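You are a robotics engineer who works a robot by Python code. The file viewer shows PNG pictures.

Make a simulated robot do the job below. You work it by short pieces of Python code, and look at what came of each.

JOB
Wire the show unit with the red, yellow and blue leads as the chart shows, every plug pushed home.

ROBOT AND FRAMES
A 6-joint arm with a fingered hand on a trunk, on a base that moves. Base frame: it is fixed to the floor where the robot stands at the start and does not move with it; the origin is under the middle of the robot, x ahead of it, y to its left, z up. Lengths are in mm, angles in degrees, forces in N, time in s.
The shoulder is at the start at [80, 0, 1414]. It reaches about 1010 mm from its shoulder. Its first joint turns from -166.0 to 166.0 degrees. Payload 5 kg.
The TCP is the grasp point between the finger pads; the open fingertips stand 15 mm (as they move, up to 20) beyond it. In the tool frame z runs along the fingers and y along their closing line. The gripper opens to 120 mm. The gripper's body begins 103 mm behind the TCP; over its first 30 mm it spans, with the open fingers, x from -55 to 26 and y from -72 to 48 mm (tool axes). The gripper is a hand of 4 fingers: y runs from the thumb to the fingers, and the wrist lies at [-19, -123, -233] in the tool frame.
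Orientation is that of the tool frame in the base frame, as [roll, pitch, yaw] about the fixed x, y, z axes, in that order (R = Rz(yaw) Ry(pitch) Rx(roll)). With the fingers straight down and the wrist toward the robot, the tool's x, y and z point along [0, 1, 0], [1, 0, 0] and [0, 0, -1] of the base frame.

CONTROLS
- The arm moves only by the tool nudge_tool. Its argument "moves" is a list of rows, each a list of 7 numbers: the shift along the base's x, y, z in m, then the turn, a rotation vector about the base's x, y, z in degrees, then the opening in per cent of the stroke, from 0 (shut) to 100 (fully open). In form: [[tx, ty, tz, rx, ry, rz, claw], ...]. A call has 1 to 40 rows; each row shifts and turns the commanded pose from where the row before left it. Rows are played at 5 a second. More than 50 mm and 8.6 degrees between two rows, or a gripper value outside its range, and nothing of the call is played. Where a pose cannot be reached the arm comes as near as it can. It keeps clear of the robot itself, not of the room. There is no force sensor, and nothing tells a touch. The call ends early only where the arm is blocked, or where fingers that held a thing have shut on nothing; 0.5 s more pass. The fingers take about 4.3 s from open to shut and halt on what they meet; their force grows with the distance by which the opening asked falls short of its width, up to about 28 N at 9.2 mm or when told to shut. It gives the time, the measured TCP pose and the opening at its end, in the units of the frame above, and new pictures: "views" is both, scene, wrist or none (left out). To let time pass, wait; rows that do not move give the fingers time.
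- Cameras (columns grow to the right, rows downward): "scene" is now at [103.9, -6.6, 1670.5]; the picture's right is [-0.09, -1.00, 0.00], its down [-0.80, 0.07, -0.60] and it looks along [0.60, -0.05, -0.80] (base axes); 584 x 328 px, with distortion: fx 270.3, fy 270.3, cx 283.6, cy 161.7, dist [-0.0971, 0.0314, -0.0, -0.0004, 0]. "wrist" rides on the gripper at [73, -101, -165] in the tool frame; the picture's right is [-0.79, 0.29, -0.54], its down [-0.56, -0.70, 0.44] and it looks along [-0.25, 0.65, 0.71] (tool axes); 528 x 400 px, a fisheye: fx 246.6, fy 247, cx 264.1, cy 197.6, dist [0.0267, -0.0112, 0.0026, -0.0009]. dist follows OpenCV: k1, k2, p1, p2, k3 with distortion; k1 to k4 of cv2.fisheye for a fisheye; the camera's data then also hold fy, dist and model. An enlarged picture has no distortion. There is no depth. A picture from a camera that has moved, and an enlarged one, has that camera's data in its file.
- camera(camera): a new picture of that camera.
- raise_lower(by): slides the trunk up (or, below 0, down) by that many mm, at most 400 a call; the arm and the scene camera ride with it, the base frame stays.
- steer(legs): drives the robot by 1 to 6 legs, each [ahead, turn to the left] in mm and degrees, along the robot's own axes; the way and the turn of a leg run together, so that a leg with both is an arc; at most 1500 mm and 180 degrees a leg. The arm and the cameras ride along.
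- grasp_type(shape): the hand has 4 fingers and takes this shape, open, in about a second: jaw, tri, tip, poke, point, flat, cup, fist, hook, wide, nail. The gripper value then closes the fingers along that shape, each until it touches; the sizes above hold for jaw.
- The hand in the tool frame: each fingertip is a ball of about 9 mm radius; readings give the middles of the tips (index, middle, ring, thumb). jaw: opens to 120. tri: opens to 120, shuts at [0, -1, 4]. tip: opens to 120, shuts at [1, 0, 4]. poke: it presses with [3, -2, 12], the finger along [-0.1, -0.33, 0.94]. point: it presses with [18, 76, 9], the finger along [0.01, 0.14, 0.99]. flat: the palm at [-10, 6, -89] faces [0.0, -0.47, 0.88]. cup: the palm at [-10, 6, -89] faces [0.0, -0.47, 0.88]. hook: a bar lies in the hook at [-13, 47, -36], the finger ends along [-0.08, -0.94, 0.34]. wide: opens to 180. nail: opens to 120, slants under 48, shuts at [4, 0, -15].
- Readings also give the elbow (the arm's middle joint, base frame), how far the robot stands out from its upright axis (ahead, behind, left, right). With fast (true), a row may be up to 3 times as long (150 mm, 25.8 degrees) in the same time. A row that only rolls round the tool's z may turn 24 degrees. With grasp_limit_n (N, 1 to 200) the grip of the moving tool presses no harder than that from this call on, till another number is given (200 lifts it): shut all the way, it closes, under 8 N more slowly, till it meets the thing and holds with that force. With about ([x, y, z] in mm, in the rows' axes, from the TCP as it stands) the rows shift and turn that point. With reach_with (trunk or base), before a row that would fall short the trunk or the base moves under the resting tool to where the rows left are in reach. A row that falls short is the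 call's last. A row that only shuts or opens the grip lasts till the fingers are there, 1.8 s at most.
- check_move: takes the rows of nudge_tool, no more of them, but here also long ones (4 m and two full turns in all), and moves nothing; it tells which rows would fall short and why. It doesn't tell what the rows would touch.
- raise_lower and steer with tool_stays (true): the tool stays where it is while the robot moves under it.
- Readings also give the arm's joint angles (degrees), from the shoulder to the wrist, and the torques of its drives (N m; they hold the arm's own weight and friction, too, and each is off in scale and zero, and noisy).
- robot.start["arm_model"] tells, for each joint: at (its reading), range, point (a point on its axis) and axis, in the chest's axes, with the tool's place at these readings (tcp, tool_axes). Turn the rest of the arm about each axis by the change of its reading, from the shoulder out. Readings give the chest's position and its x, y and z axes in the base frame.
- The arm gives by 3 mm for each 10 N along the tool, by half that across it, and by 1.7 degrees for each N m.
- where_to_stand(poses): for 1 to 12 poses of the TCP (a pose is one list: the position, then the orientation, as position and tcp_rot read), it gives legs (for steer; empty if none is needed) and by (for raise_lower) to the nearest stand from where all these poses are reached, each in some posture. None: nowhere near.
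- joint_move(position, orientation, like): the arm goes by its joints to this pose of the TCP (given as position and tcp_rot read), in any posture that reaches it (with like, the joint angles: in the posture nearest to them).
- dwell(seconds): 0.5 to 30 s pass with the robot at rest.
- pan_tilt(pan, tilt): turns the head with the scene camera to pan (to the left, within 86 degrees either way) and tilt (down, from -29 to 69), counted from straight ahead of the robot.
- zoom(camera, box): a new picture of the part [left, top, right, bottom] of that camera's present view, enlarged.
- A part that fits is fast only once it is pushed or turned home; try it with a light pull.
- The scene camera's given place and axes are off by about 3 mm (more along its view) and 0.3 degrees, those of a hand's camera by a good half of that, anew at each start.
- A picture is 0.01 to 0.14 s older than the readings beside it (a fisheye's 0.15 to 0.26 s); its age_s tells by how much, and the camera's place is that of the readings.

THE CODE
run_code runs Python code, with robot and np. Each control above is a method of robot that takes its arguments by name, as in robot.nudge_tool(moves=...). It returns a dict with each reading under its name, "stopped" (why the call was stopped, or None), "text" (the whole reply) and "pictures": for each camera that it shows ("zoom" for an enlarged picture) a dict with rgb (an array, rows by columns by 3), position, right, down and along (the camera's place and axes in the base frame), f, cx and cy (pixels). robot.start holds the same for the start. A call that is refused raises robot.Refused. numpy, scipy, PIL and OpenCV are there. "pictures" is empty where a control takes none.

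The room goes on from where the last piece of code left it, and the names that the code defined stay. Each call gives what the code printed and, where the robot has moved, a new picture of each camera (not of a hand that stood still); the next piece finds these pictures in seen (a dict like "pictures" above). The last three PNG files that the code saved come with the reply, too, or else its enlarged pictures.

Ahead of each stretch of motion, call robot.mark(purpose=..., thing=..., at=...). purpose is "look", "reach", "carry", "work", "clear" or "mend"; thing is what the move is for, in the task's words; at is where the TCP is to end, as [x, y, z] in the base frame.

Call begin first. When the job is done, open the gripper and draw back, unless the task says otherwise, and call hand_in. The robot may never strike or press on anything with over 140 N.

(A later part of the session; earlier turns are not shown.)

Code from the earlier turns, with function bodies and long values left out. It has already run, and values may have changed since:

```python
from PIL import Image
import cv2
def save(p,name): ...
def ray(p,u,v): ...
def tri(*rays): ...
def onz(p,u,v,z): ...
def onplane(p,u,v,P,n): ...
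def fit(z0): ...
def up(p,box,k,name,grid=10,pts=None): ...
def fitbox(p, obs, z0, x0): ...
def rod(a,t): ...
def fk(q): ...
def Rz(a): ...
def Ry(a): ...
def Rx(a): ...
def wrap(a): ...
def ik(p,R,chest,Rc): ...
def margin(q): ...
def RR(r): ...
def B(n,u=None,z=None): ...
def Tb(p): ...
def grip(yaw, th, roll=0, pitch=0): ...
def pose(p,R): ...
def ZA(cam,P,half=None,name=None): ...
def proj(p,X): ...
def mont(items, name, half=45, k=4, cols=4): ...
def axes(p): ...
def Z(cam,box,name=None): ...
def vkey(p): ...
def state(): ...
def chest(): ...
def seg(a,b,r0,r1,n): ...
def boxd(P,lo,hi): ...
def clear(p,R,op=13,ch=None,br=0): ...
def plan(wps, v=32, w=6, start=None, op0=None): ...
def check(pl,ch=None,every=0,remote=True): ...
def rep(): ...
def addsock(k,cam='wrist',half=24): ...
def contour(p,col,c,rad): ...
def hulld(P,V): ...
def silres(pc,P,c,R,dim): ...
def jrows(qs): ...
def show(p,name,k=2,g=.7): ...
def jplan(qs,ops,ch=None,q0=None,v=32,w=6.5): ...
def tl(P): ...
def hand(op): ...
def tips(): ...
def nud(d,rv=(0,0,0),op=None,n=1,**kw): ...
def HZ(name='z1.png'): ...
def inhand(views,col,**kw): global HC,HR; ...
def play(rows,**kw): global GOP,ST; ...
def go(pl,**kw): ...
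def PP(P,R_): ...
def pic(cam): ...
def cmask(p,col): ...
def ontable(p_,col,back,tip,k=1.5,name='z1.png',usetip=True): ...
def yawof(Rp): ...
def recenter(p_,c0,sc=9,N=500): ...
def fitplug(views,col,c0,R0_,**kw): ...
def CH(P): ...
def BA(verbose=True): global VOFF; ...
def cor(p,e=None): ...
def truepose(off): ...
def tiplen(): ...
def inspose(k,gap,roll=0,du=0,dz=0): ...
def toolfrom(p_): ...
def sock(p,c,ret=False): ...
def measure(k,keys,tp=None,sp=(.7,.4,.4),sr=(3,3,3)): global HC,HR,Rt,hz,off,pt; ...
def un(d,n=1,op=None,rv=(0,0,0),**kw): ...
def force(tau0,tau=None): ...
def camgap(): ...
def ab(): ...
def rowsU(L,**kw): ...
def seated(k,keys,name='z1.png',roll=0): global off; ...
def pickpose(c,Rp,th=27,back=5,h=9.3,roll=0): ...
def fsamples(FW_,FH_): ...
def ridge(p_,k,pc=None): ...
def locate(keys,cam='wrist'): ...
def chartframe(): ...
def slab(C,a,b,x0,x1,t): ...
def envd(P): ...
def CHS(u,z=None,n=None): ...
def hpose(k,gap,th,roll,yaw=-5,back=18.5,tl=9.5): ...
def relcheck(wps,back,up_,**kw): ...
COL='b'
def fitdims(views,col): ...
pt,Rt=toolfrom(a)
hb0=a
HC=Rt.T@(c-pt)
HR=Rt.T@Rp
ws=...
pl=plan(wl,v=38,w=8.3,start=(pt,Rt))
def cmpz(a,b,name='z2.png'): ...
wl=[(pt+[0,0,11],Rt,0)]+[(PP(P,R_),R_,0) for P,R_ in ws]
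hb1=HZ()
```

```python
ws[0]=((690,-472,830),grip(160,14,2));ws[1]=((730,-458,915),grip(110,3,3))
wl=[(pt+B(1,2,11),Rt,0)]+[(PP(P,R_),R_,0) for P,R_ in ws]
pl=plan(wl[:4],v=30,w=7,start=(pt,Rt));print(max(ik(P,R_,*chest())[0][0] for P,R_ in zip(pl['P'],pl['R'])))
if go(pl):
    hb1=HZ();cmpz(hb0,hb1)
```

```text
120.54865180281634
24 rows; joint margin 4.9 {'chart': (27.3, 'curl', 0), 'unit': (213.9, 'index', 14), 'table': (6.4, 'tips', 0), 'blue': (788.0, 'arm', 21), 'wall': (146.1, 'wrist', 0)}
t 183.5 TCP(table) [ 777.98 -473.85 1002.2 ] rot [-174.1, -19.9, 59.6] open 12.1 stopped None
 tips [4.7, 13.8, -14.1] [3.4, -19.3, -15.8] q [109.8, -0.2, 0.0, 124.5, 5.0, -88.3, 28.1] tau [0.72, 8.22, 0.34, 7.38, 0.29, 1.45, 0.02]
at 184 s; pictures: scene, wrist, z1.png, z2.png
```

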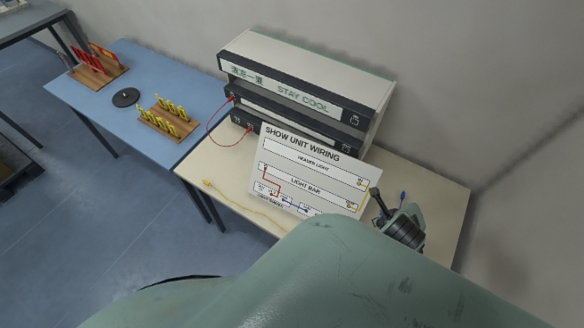

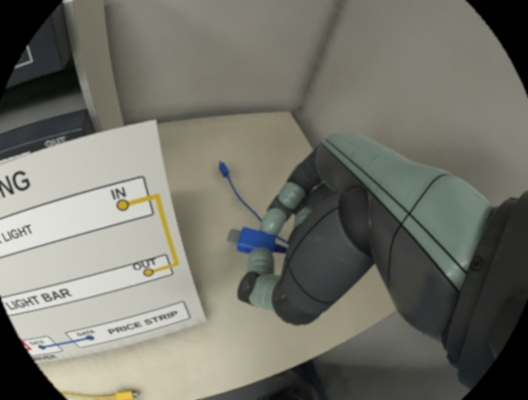

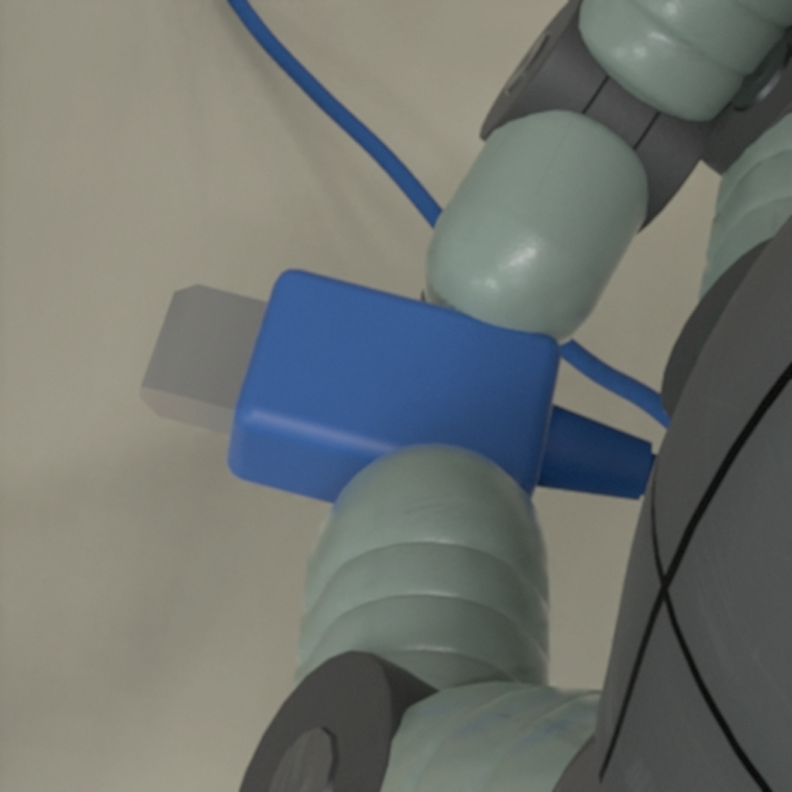

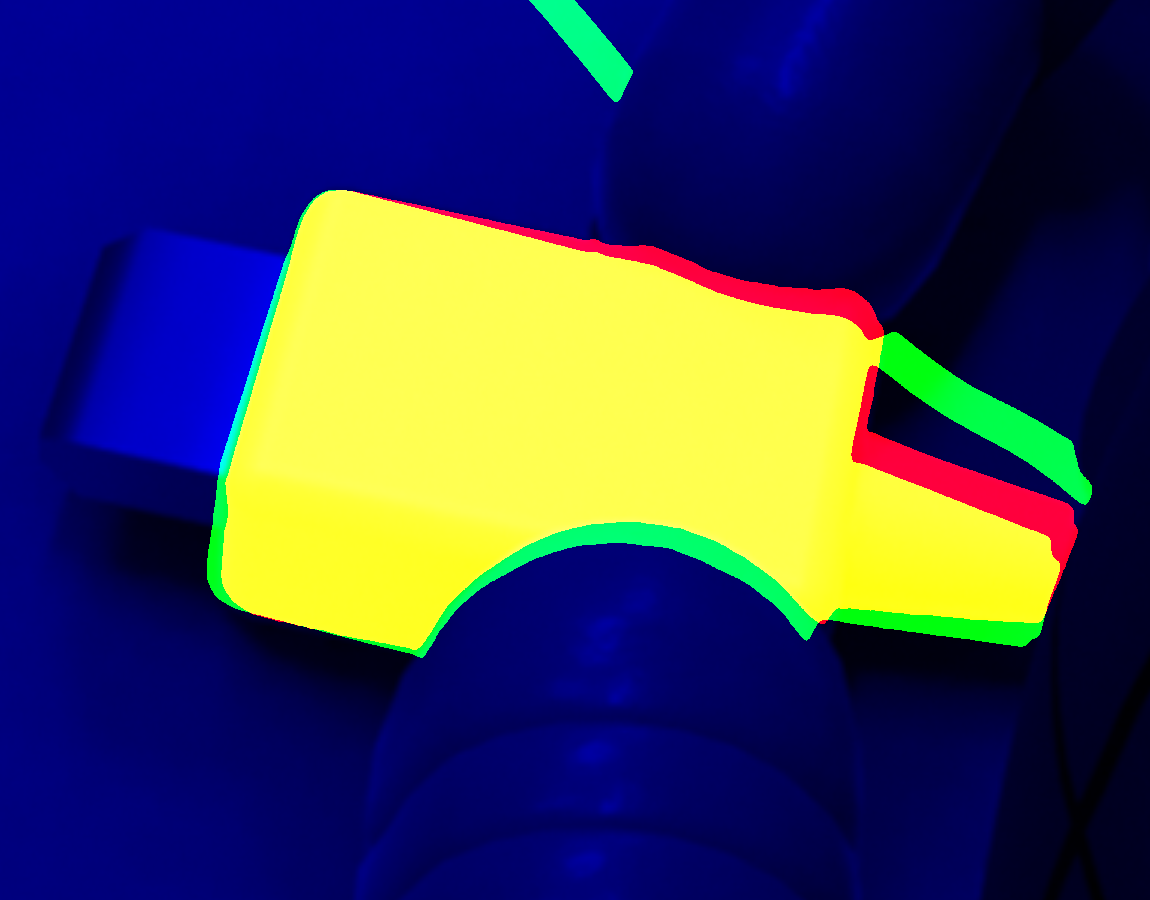

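```python
import inspect
print(len(wl)); 
for w in wl: print(np.round(Tb(w[0])), w[2])
```

```text
7
[ 676. -489.  785.] 0
[ 690. -471.  814.] 0
[ 732. -460.  899.] 0
[ 777. -474. 1004.] 0
[ 819. -489. 1146.] 0
[ 823. -456. 1278.] 0
[ 762. -258. 1302.] 0
at 184 s; pictures: none, as the robot has not moved
```

```python
p=pic('scene');show(p,'s.png',2)
p2=pic('wrist');show(p2,'w.png',2)
pl=plan(wl[4:],v=28,w=6.5);check(pl,every=4)
```

```text
0 [ 780. -475. 1006.] [110.   0. 125.   4. -88.  30.] (98.7, 'tips') (245.3, 'index')
4 [ 804. -485. 1059.] [105.   2. 129.  -6. -91.  53.] (111.6, 'tips') (234.3, 'tips')
8 [ 818. -489. 1127.] [100.   6. 135. -16. -95.  70.] (136.3, 'tips') (219.7, 'thumb')
12 [ 820. -479. 1221.] [  94.   11.  142.  -27. -100.   78.] (204.5, 'tips') (228.6, 'thumb')
16 [ 822. -446. 1283.] [  82.   14.  145.  -42. -100.   84.] (253.2, 'tips') (238.5, 'thumb')
20 [ 797. -357. 1298.] [  62.   14.  144.  -63. -103.   93.] (273.1, 'tips') (243.1, 'tips')
24 [ 762. -258. 1302.] [  43.   17.  138.  -80. -108.  100.] (287.9, 'tips') (271.0, 'tips')
25 rows; joint margin 2.1 {'chart': (98.7, 'tips', 0), 'unit': (219.4, 'thumb', 9), 'table': (228.4, 'tips', 0), 'blue': (642.3, 'arm', 24), 'wall': (245.7, 'palm', 3)}
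every row is in reach
fingertips at the last pose, as now bent (base frame): [[788.0, -123.0, 1313.0], [734.0, -112.0, 1319.0], [716.0, -112.0, 1305.0], [780.0, -91.0, 1313.0]]
at 184 s; pictures: scene, wrist, s.png, w.png
```

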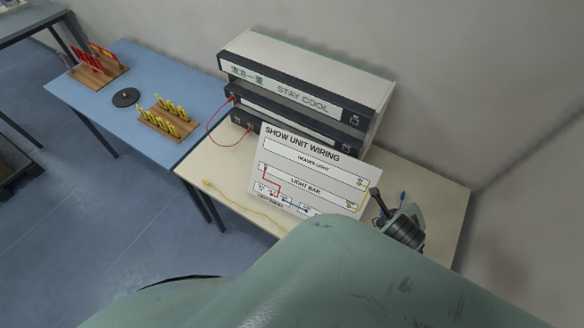

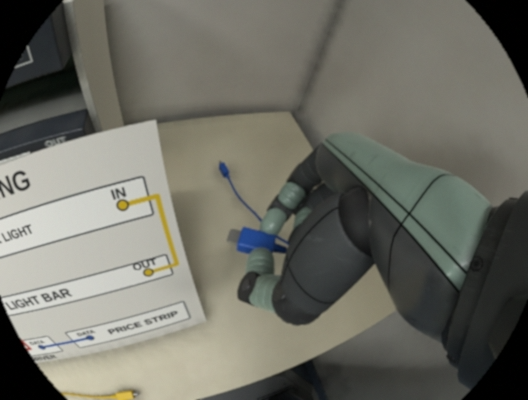

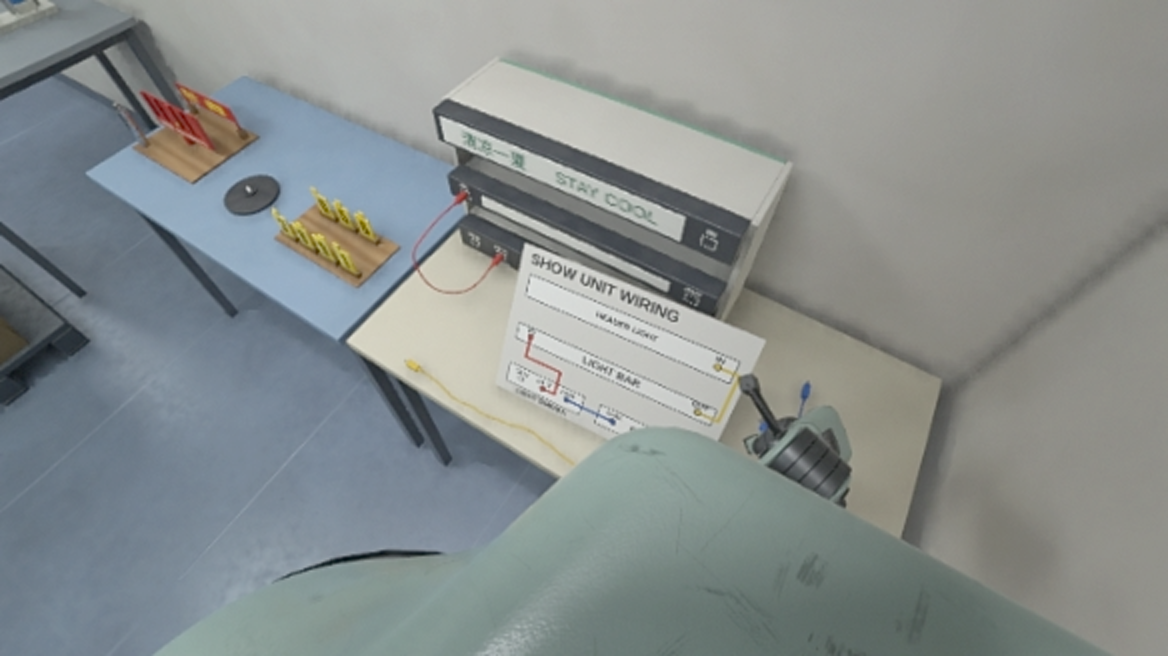

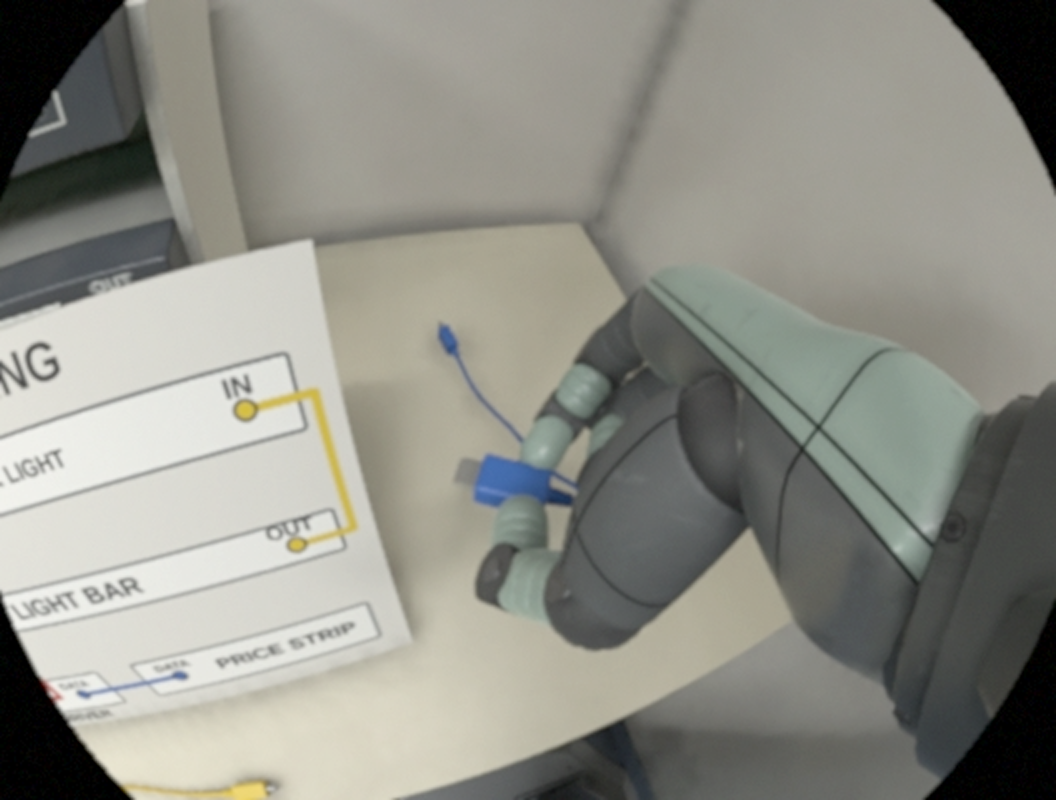

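```python
robot.mark(purpose='carry',thing='blue lead',at=wl[-1][0].tolist())
go(plan(wl[4:6],v=26,w=6.5))
hb2=HZ();cmpz(hb0,hb2)
p=pic('scene');show(p,'s.png',2)
```

```text
17 rows; joint margin 2.1 {'chart': (98.8, 'tips', 0), 'unit': (219.5, 'thumb', 9), 'table': (228.6, 'tips', 0), 'blue': (746.0, 'arm', 16), 'wall': (245.7, 'palm', 3)}
t 187.9 TCP(table) [ 821.62 -457.38 1279.1 ] rot [-179.7, -56.3, 13.5] open 13.1 stopped None
 tips [4.7, 14.7, -15.2] [4.7, -19.1, -16.8] q [85.1, 14.3, 0.0, 145.1, -38.8, -100.9, 82.3] tau [0.78, 9.65, 0.37, 4.0, -0.35, 2.23, 0.07]
at 191 s; pictures: scene, wrist, z1.png, z2.png, s.png
```

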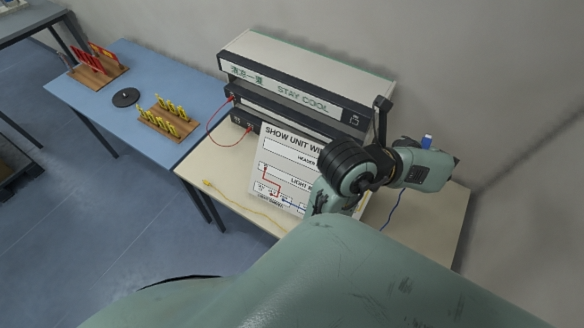

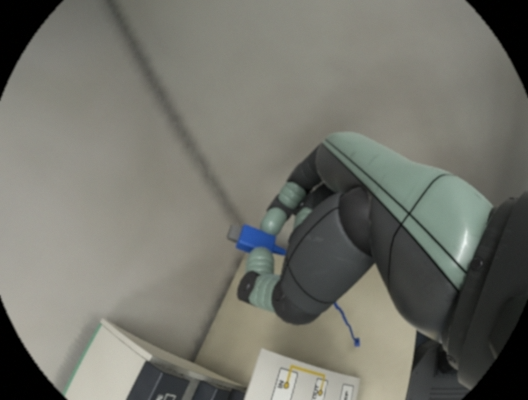

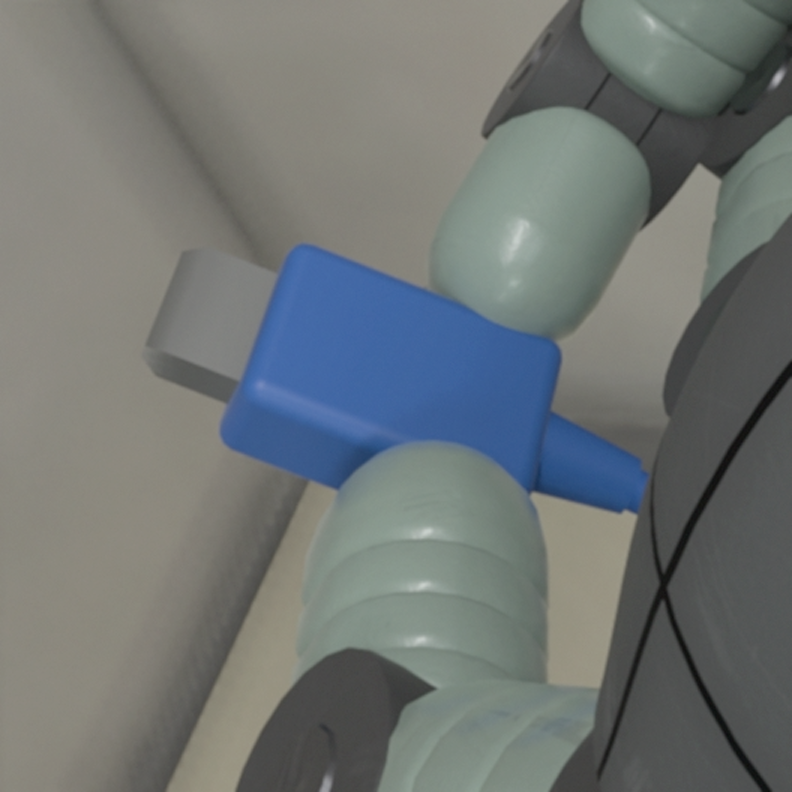

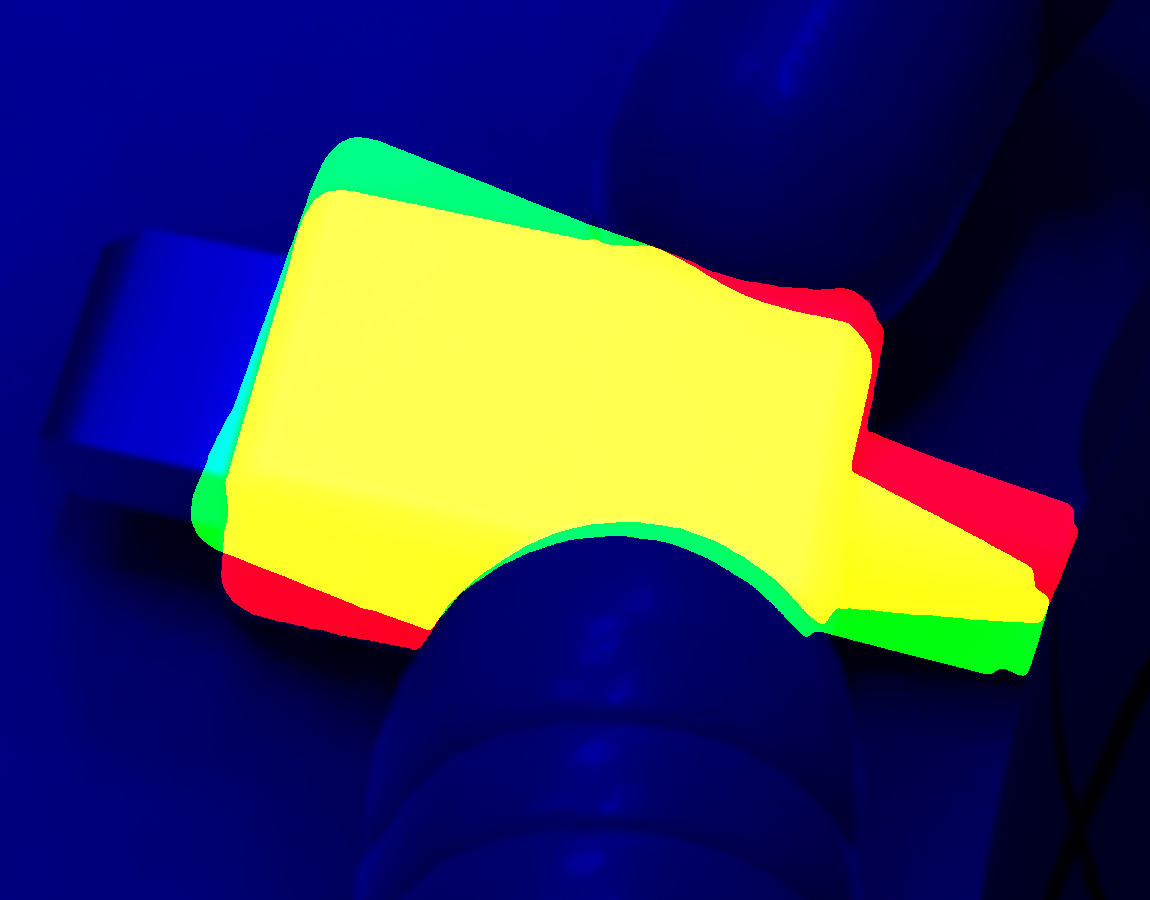

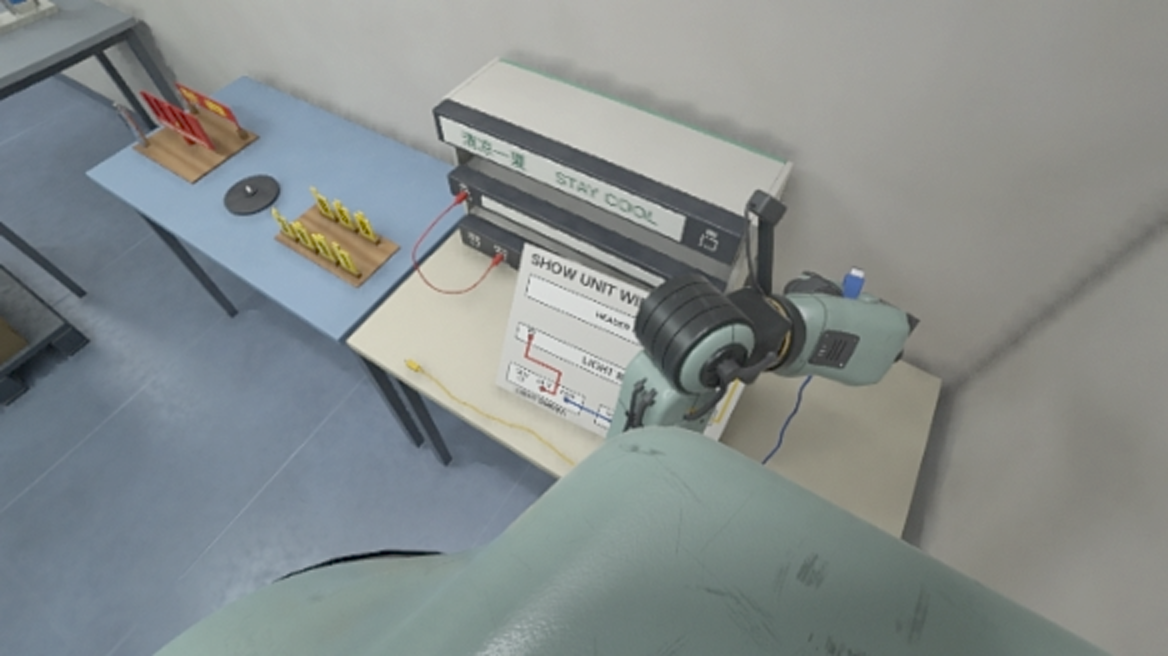

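```python
pt,Rt=toolfrom(hb2)
c,Rp,_=fitplug([(hb2,None)],'b',pt+Rt@HC,Rt@HR,sp=(1.5,.6,1.5),sr=(4,12,3),name='z2.png')
print(Rt.T@(c-pt),(Rt.T@Rp)[:,0],HC,HR[:,0])
a=Z('wrist',[325,300,395,370]);show(a,'z1.png',1.5)
p=pic('wrist')
for z in (800,815,830,850): print(z,Tb(onz(cor(p),357,343,z)))
```

```text
d [ 0.82 -0.24  0.81  1.07 -9.58 -4.37] sd [0.1  0.3  0.49 3.6  1.05 0.74] dim [27.66 17.64 11.95  2.08  9.3 ] shift [0. 0.] cost 46.6
centre [ 818.26 -453.4  1293.28] tip [ 836.64 -451.73 1307.23] roll,pitch,yaw [  1.26 -37.09   5.2 ]
[  9.49  -2.11 -10.91] [ 0.94 -0.03  0.33] [  8.36  -2.27 -10.6 ] [ 0.87 -0.11  0.47]
800 [ 774.51 -502.76  800.  ]
815 [ 773.21 -499.38  815.  ]
830 [ 771.91 -496.01  830.  ]
850 [ 770.19 -491.5   850.  ]
at 192 s; pictures: z2.png, z1.png
```

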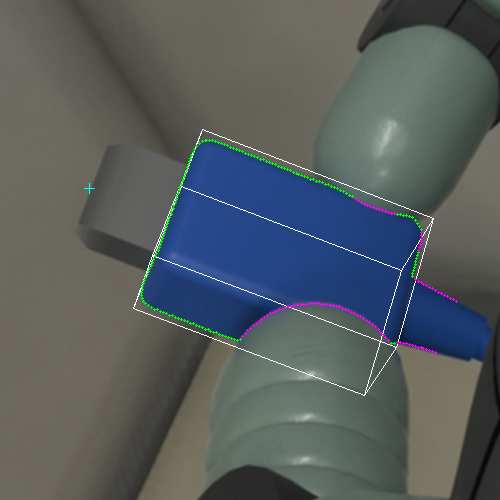

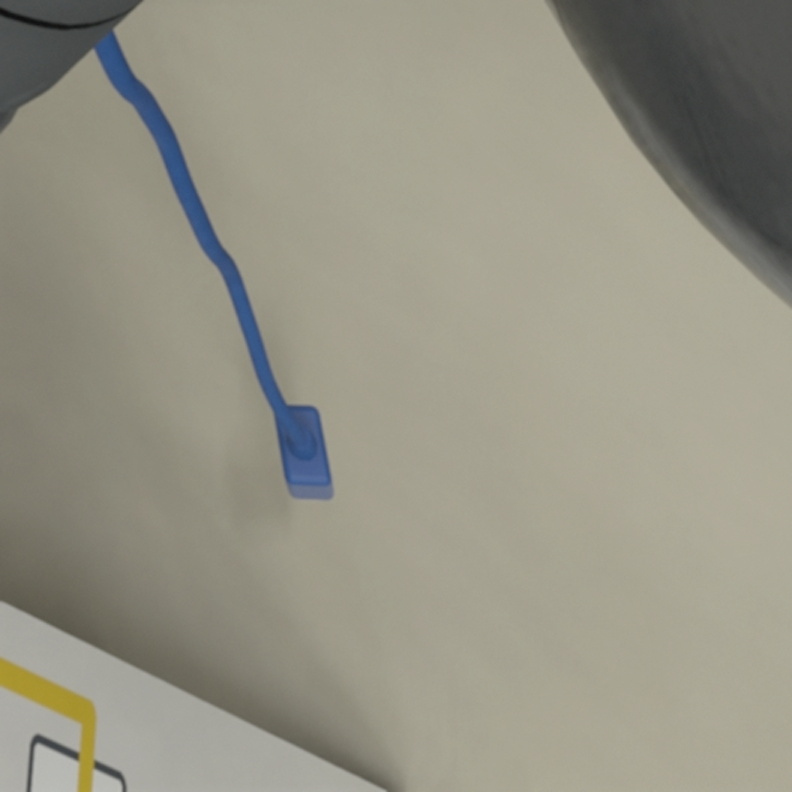

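```python
HC=Rt.T@(c-pt);HR=Rt.T@Rp
G1=grip(0,28,0,-32)
w2=[(PP((778,-400,1300),G1),G1,0),wl[6]]
pl=plan(w2,v=24,w=6.5);check(pl,every=3)
```

```text
0 [ 817. -451. 1280.] [  84.   14.  146.  -40. -101.   83.] (252.9, 'tips') (243.0, 'thumb')
3 [ 788. -398. 1290.] [  70.   12.  148.  -55. -103.   89.] (270.2, 'tips') (252.4, 'tips')
6 [ 769. -331. 1297.] [  55.   13.  145.  -70. -105.   95.] (282.8, 'tips') (262.0, 'tips')
9 [ 762. -266. 1302.] [  44.   16.  139.  -79. -108.  100.] (287.9, 'tips') (270.8, 'tips')
10 [ 762. -258. 1302.] [  43.   17.  138.  -80. -108.  100.] (287.9, 'tips') (271.0, 'tips')
11 rows; joint margin -1.2 {'chart': (252.9, 'tips', 0), 'unit': (243.0, 'thumb', 0), 'table': (289.5, 'arm', 0), 'blue': (642.3, 'arm', 10), 'wall': (300.2, 'index', 0)}
would fall short: row 3 (row 3: joint 3 at its end (1 is at the shoulder); short by 13.0 mm and 1.0 degrees; another posture of the arm reaches the last pose; with reach_with the robot looks for a place from which the rows are in reach)
fingertips at the last pose, as now bent (base frame): [[789.0, -122.0, 1313.0], [735.0, -112.0, 1319.0], [718.0, -111.0, 1304.0], [782.0, -90.0, 1313.0]]
at 192 s; pictures: scene, wrist
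```

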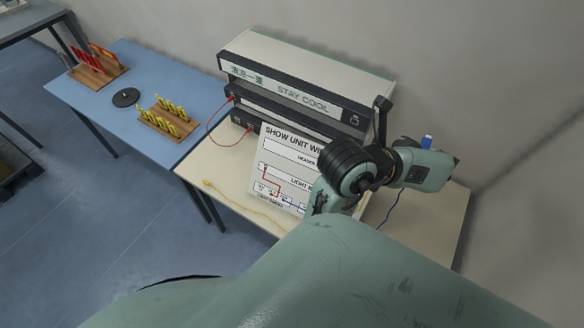

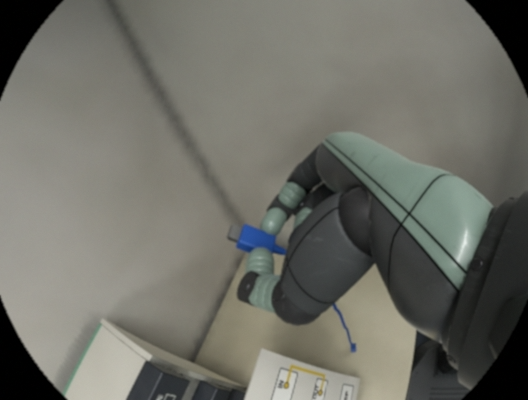

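```python
ok=go(plan(wl[6:],v=24,w=6.5))
if ok:
    robot.mark(purpose='carry',thing='blue lead',at=(state()[0]+510*chest()[1][:,0]).tolist())
    ST=robot.steer(legs=[[510,0]]);rep();print(Tb(chest()[0]),chest()[1][:,0])
hb3=HZ();cmpz(hb2,hb3)
p=pic('scene');show(p,'s.png',2)
```

```text
11 rows; joint margin 1.0 {'chart': (251.5, 'tips', 0), 'unit': (238.7, 'thumb', 2), 'table': (289.2, 'arm', 0), 'blue': (642.3, 'arm', 10), 'wall': (301.3, 'index', 0)}
t 195.0 TCP(table) [ 761.82 -256.68 1301.3 ] rot [179.8, -63.7, 7.9] open 12.2 stopped None
 tips [5.1, 14.0, -13.4] [3.7, -18.5, -16.2] q [43.2, 17.4, 0.0, 137.4, -80.4, -108.4, 100.1] tau [0.49, 10.11, 0.6, 3.57, -0.63, 2.08, -0.06]
t 198.8 TCP(table) [ 768.    258.31 1302.4 ] rot [-179.9, -63.6, 7.8] open 12.3 stopped None
 tips [5.1, 14.7, -13.8] [3.3, -19.0, -17.2] q [43.2, 17.4, 0.0, 137.4, -80.3, -108.4, 100.1] tau [0.2, 10.03, 0.59, 4.1, -0.56, 2.09, 0.0]
[ 323.01   68.02 1474.7 ] [-0.18  0.98  0.  ]
at 201 s; pictures: scene, wrist, z1.png, z2.png, s.png
```

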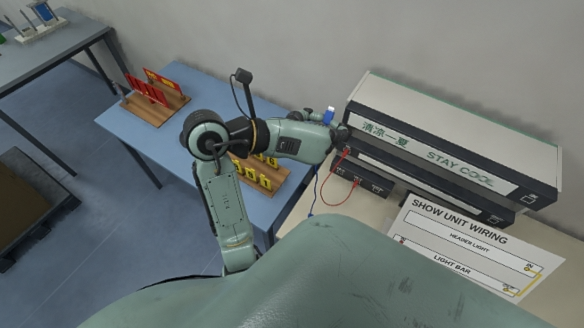

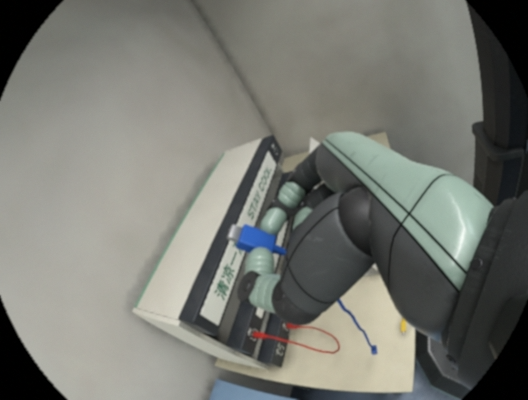

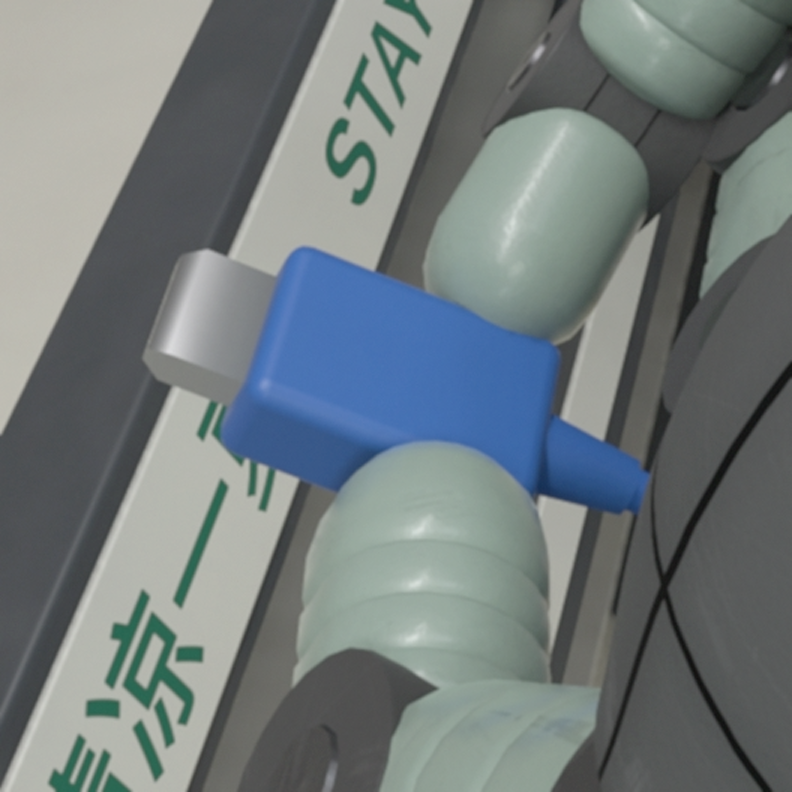

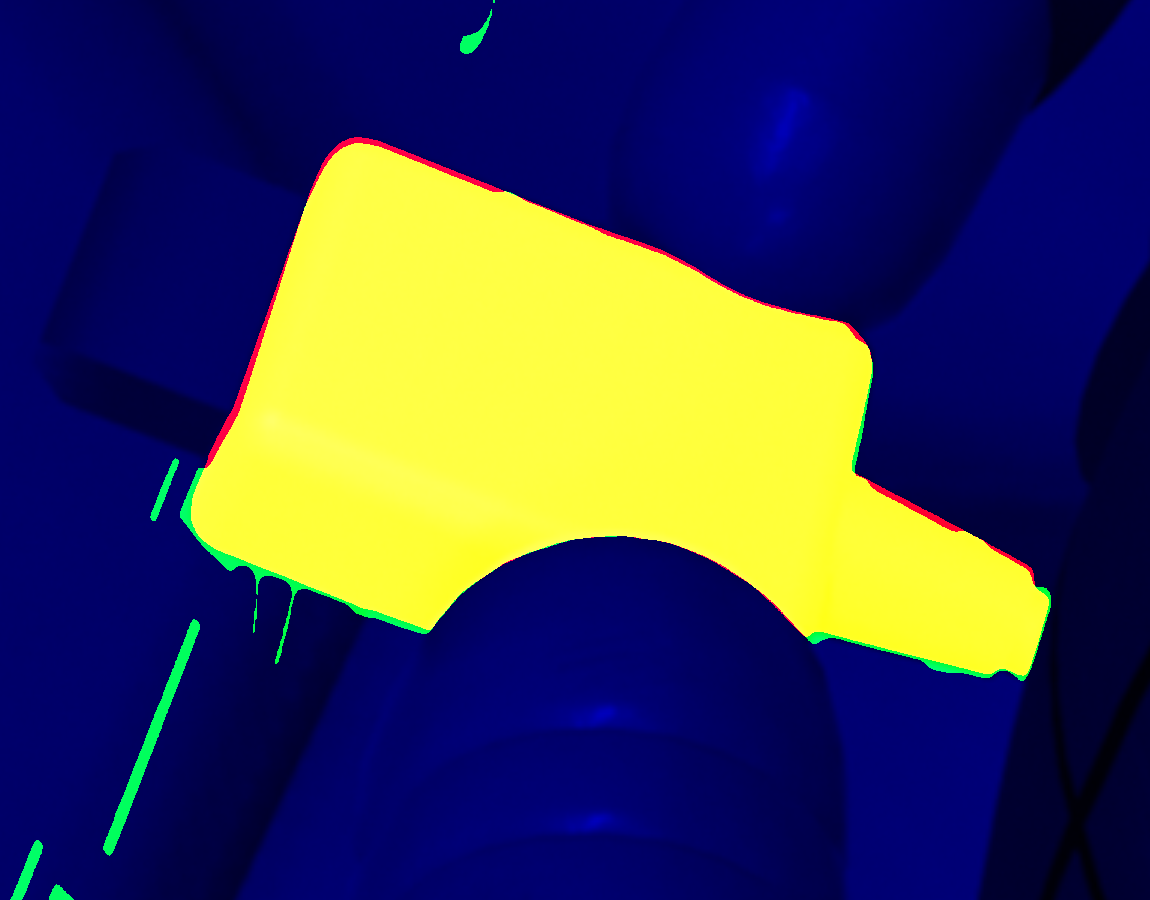

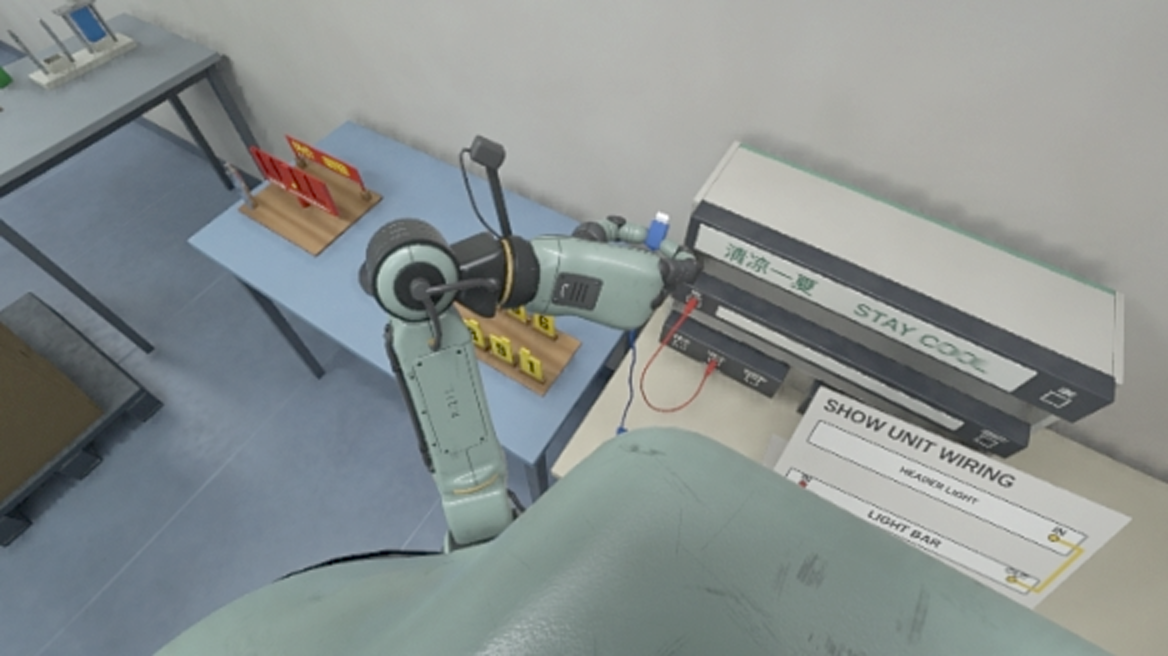

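```python
pw=pic('wrist');ps=pic('scene')
print(locate(['12','24','dD','IN','OUT','hIN'],'scene'))
for z in (830,850,870): print(z,Tb(onz(cor(pw),374,349,z)),Tb(onz(cor(ps),311,215,z)))
a=Z('wrist',[320,290,420,390]);show(a,'z1.png',1.5)
```

```text
[('12', 63, 0.31), ('24', 56, 0.37), ('dD', 64, 0.2), ('IN', 54, 0.09), ('OUT', 62, 0.13), ('hIN', 62, 0.21)] view off [ 0.73 -0.02  0.3  -0.01 -0.    0.  ] sd [0.27 0.24 0.13]
[ 0.73 -0.02  0.3  -0.01 -0.    0.  ]
830 [737.71 229.38 830.  ] [755.93 251.21 830.  ]
850 [735.18 233.84 850.  ] [747.64 248.63 850.  ]
870 [732.65 238.29 870.  ] [739.36 246.05 870.  ]
at 201 s; pictures: z1.png
```

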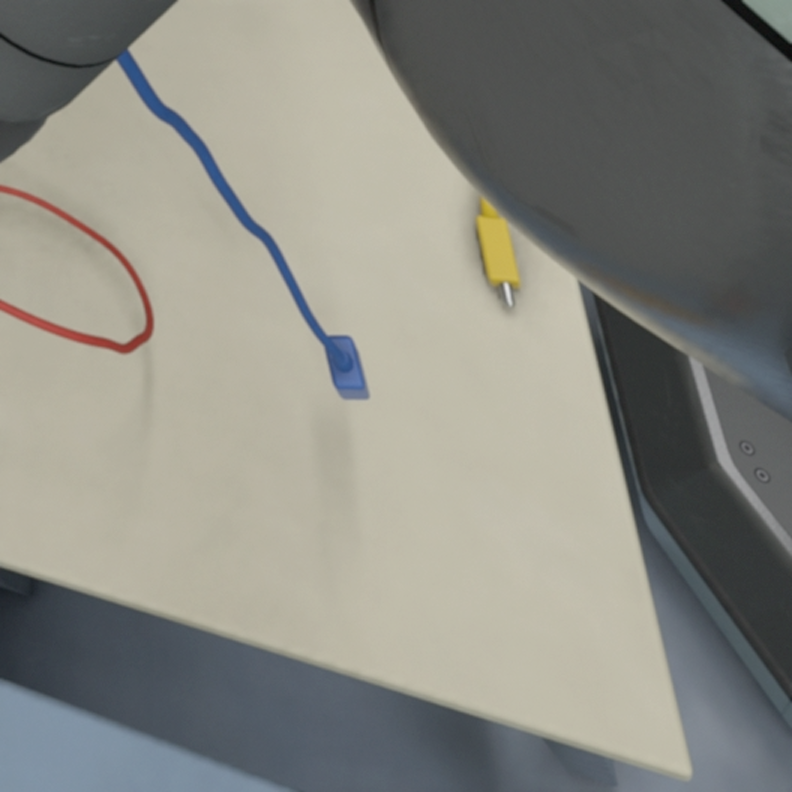

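```python
def W(P,G,o=0): return (PP(P,G),G,o)
wd=[W((742,272,1262),grip(-8,28,0,-30)),W((778,240,1200),grip(-13,28,0,-22)),W((800,160,1100),grip(-14,28,0,-12)),W((815,105,980),grip(-10,28,0,-4)),W((860,95,860),grip(-4,28))]
pl=plan(wd,v=24,w=6);check(pl,every=3)
```

```text
0 [ 764.  261. 1296.] [  42.   17.  137.  -81. -109.  101.] (349.7, 'curl') (271.8, 'tips')
3 [ 753.  268. 1245.] [  41.   15.  131.  -82. -116.  106.] (332.4, 'index') (254.6, 'tips')
6 [ 783.  241. 1195.] [  49.   15.  125.  -74. -117.  110.] (273.5, 'index') (206.2, 'tips')
9 [ 798.  203. 1145.] [  56.   12.  122.  -66. -115.  112.] (212.3, 'index') (180.7, 'tips')
12 [ 806.  160. 1093.] [  63.    8.  120.  -59. -112.  113.] (151.9, 'index') (170.6, 'tips')
15 [ 811.  126. 1034.] [  70.    5.  115.  -52. -105.  113.] (102.1, 'index') (164.0, 'tips')
18 [818. 103. 971.] [ 74.   3. 108. -47. -97. 114.] (58.4, 'index') (156.2, 'tips')
21 [837.  98. 909.] [ 77.   4.  98. -45. -89. 116.] (28.1, 'index') (136.5, 'cam')
24 [861.  93. 852.] [ 79.   7.  85. -44. -79. 118.] (40.0, 'index') (113.6, 'cam')
25 [864.  93. 845.] [ 79.   7.  84. -44. -78. 118.] (40.6, 'curl') (110.7, 'cam')
26 rows; joint margin -2.2 {'chart': (27.5, 'index', 22), 'unit': (110.7, 'cam', 25), 'table': (66.9, 'tips', 25), 'blue': (200.6, 'wrist', 25), 'wall': (847.8, 'index', 25)}
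would fall short: row 5 (row 5: joint 5 at its end (1 is at the shoulder); short by 9.0 mm and 2.0 degrees; another posture of the arm reaches the last pose; with reach_with the robot looks for a place from which the rows are in reach)
fingertips at the last pose, as now bent (base frame): [[831.0, 242.0, 858.0], [792.0, 256.0, 894.0], [767.0, 256.0, 893.0], [824.0, 275.0, 861.0]]
at 201 s; pictures: scene, wrist
```

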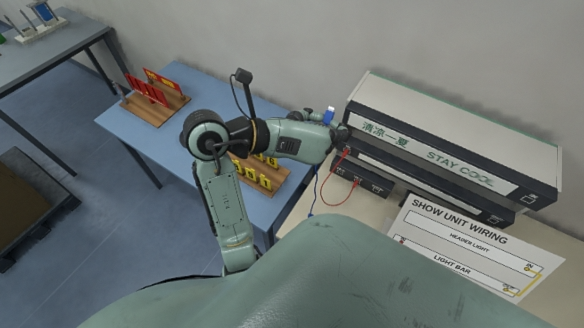

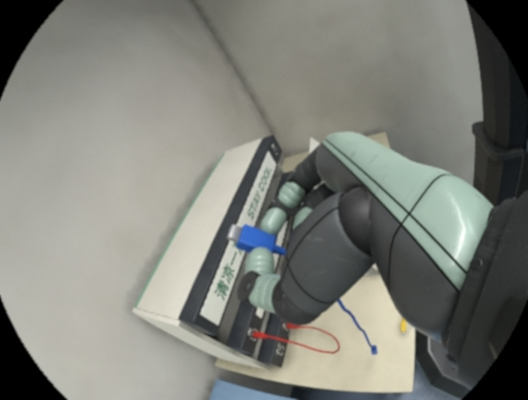

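```python
wd=[W((742,272,1262),grip(-8,28,0,-36)),W((778,240,1200),grip(-13,28,0,-31)),W((800,160,1100),grip(-14,28,0,-22)),W((815,105,980),grip(-10,28,0,-10)),W((860,95,860),grip(-4,28))]
robot.mark(purpose='carry',thing='blue lead',at=wd[-1][0].tolist())
go(plan(wd[:4],v=22,w=6))
hb4=HZ();cmpz(hb3,hb4)
p=pic('wrist');show(p,'w.png',2)
```

```text
21 rows; joint margin 3.7 {'chart': (55.8, 'index', 20), 'unit': (154.6, 'tips', 20), 'table': (182.1, 'curl', 20), 'blue': (263.2, 'wrist', 20), 'wall': (859.4, 'index', 20)}
t 206.0 TCP(table) [822.1  102.72 965.1 ] rot [-180.0, -38.3, 0.9] open 12.5 stopped None
 tips [4.6, 13.6, -13.8] [2.9, -19.3, -16.0] q [73.6, 0.4, 0.0, 107.8, -49.2, -91.2, 120.2] tau [0.42, 8.0, 0.65, 7.38, -1.3, 0.63, 0.16]
at 206 s; pictures: scene, wrist, z1.png, z2.png, w.png
```

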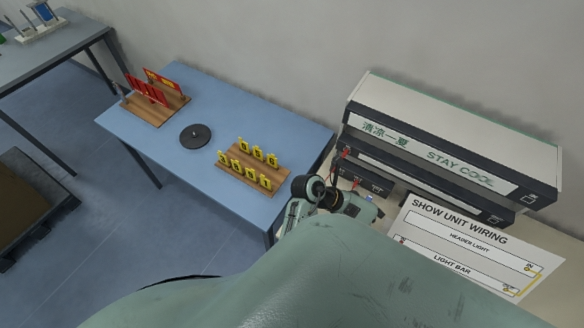

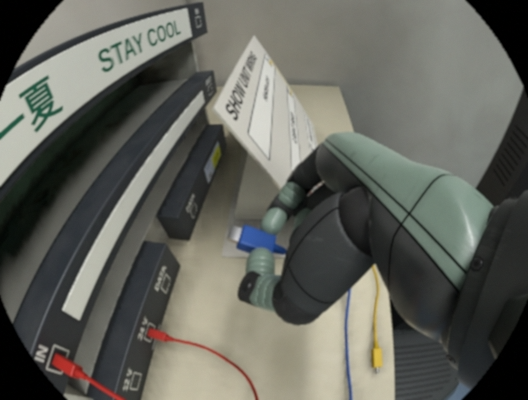

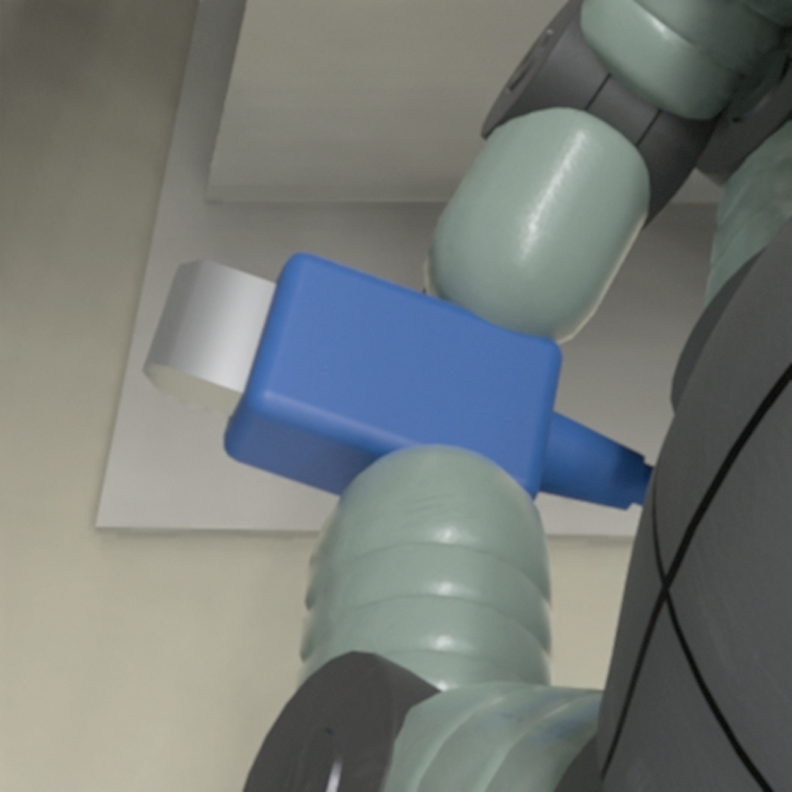

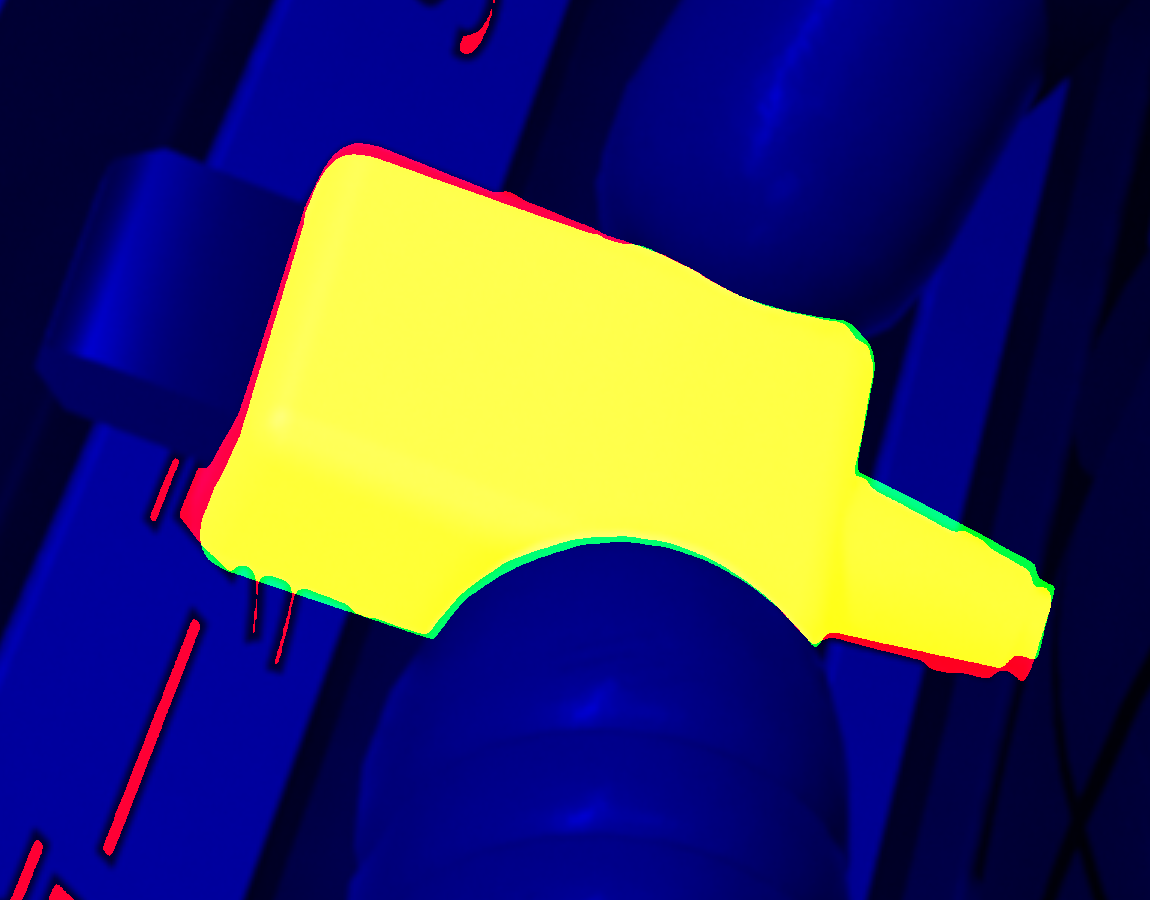

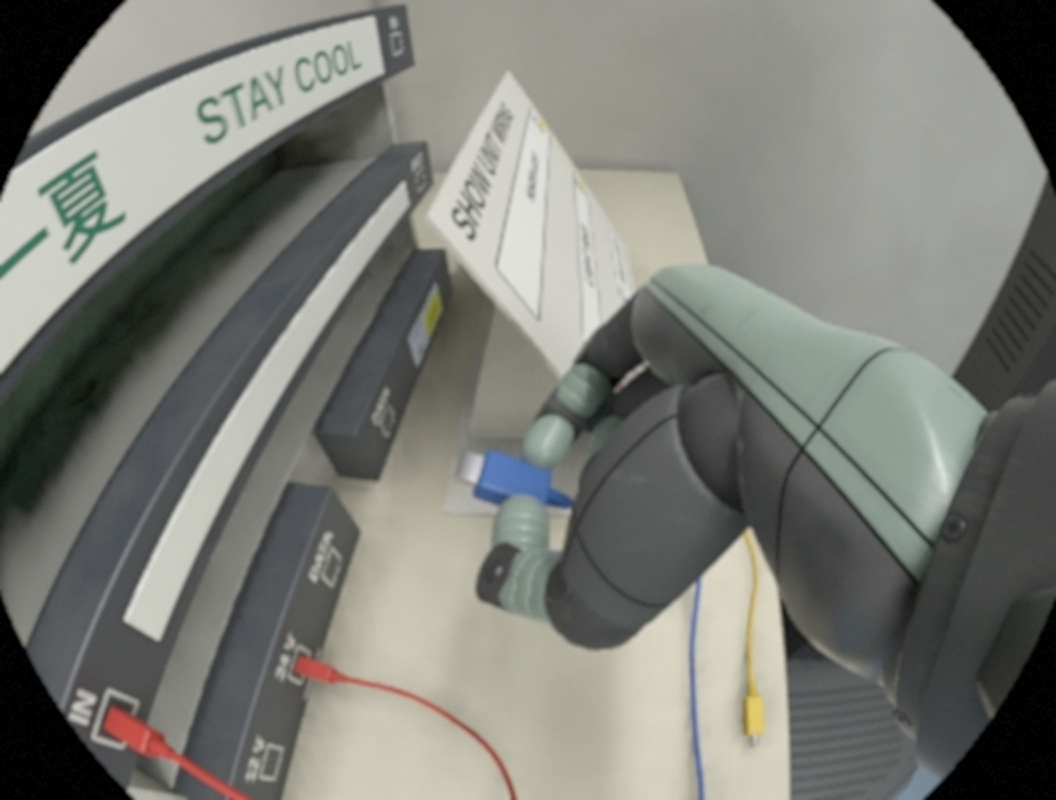

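```python
w3=[wd[4],W((915,88,818),grip(-3,28))]
robot.mark(purpose='carry',thing='blue lead',at=w3[-1][0].tolist())
go(plan(w3,v=22,w=6))
hb5=HZ('h.png');
e=measure('dD',['dD','24','12','pD'],sp=(1.5,.6,1.5),sr=(4,10,3))
```

```text
12 rows; joint margin 24.4 {'chart': (27.6, 'index', 4), 'unit': (56.2, 'tips', 11), 'table': (24.9, 'tips', 11), 'blue': (179.5, 'wrist', 11), 'wall': (841.7, 'index', 11)}
t 208.9 TCP(table) [919.33  85.66 804.4 ] rot [179.9, -27.7, 8.1] open 12.4 stopped None
 tips [4.6, 13.6, -13.8] [4.1, -18.0, -15.8] q [81.5, 16.3, 0.0, 64.5, -45.2, -68.9, 122.8] tau [-0.31, 12.88, 0.56, 6.87, -1.11, 0.14, 0.19]
[('dD', 62, 0.13), ('24', 47, 0.09), ('12', 38, 0.05), ('pD', 61, 0.08)] view off [-1.3  -1.01 -0.   -0.1   0.27  0.04] sd [0.1  0.08 0.03]
d [-0.32  0.13  0.37 -0.49  1.22  1.72] sd [0.08 0.32 0.5  3.73 0.89 0.56] dim [27.66 17.64 11.95  2.08  9.3 ] shift [-0. -0.] cost 50.6
centre [923.62  86.3  817.62] tip [946.56  86.47 820.59] roll,pitch,yaw [ 1.39 -7.38  0.43]
HC [  9.3   -2.22 -11.36] [ 0.94 -0.06  0.34]
TIP-SOCKET (n,u,z) [-36.83   0.15  10.16] rpy [ 1.39 -7.38  1.28]
at 209 s; pictures: scene, wrist, h.png, z2.png, z1.png
```

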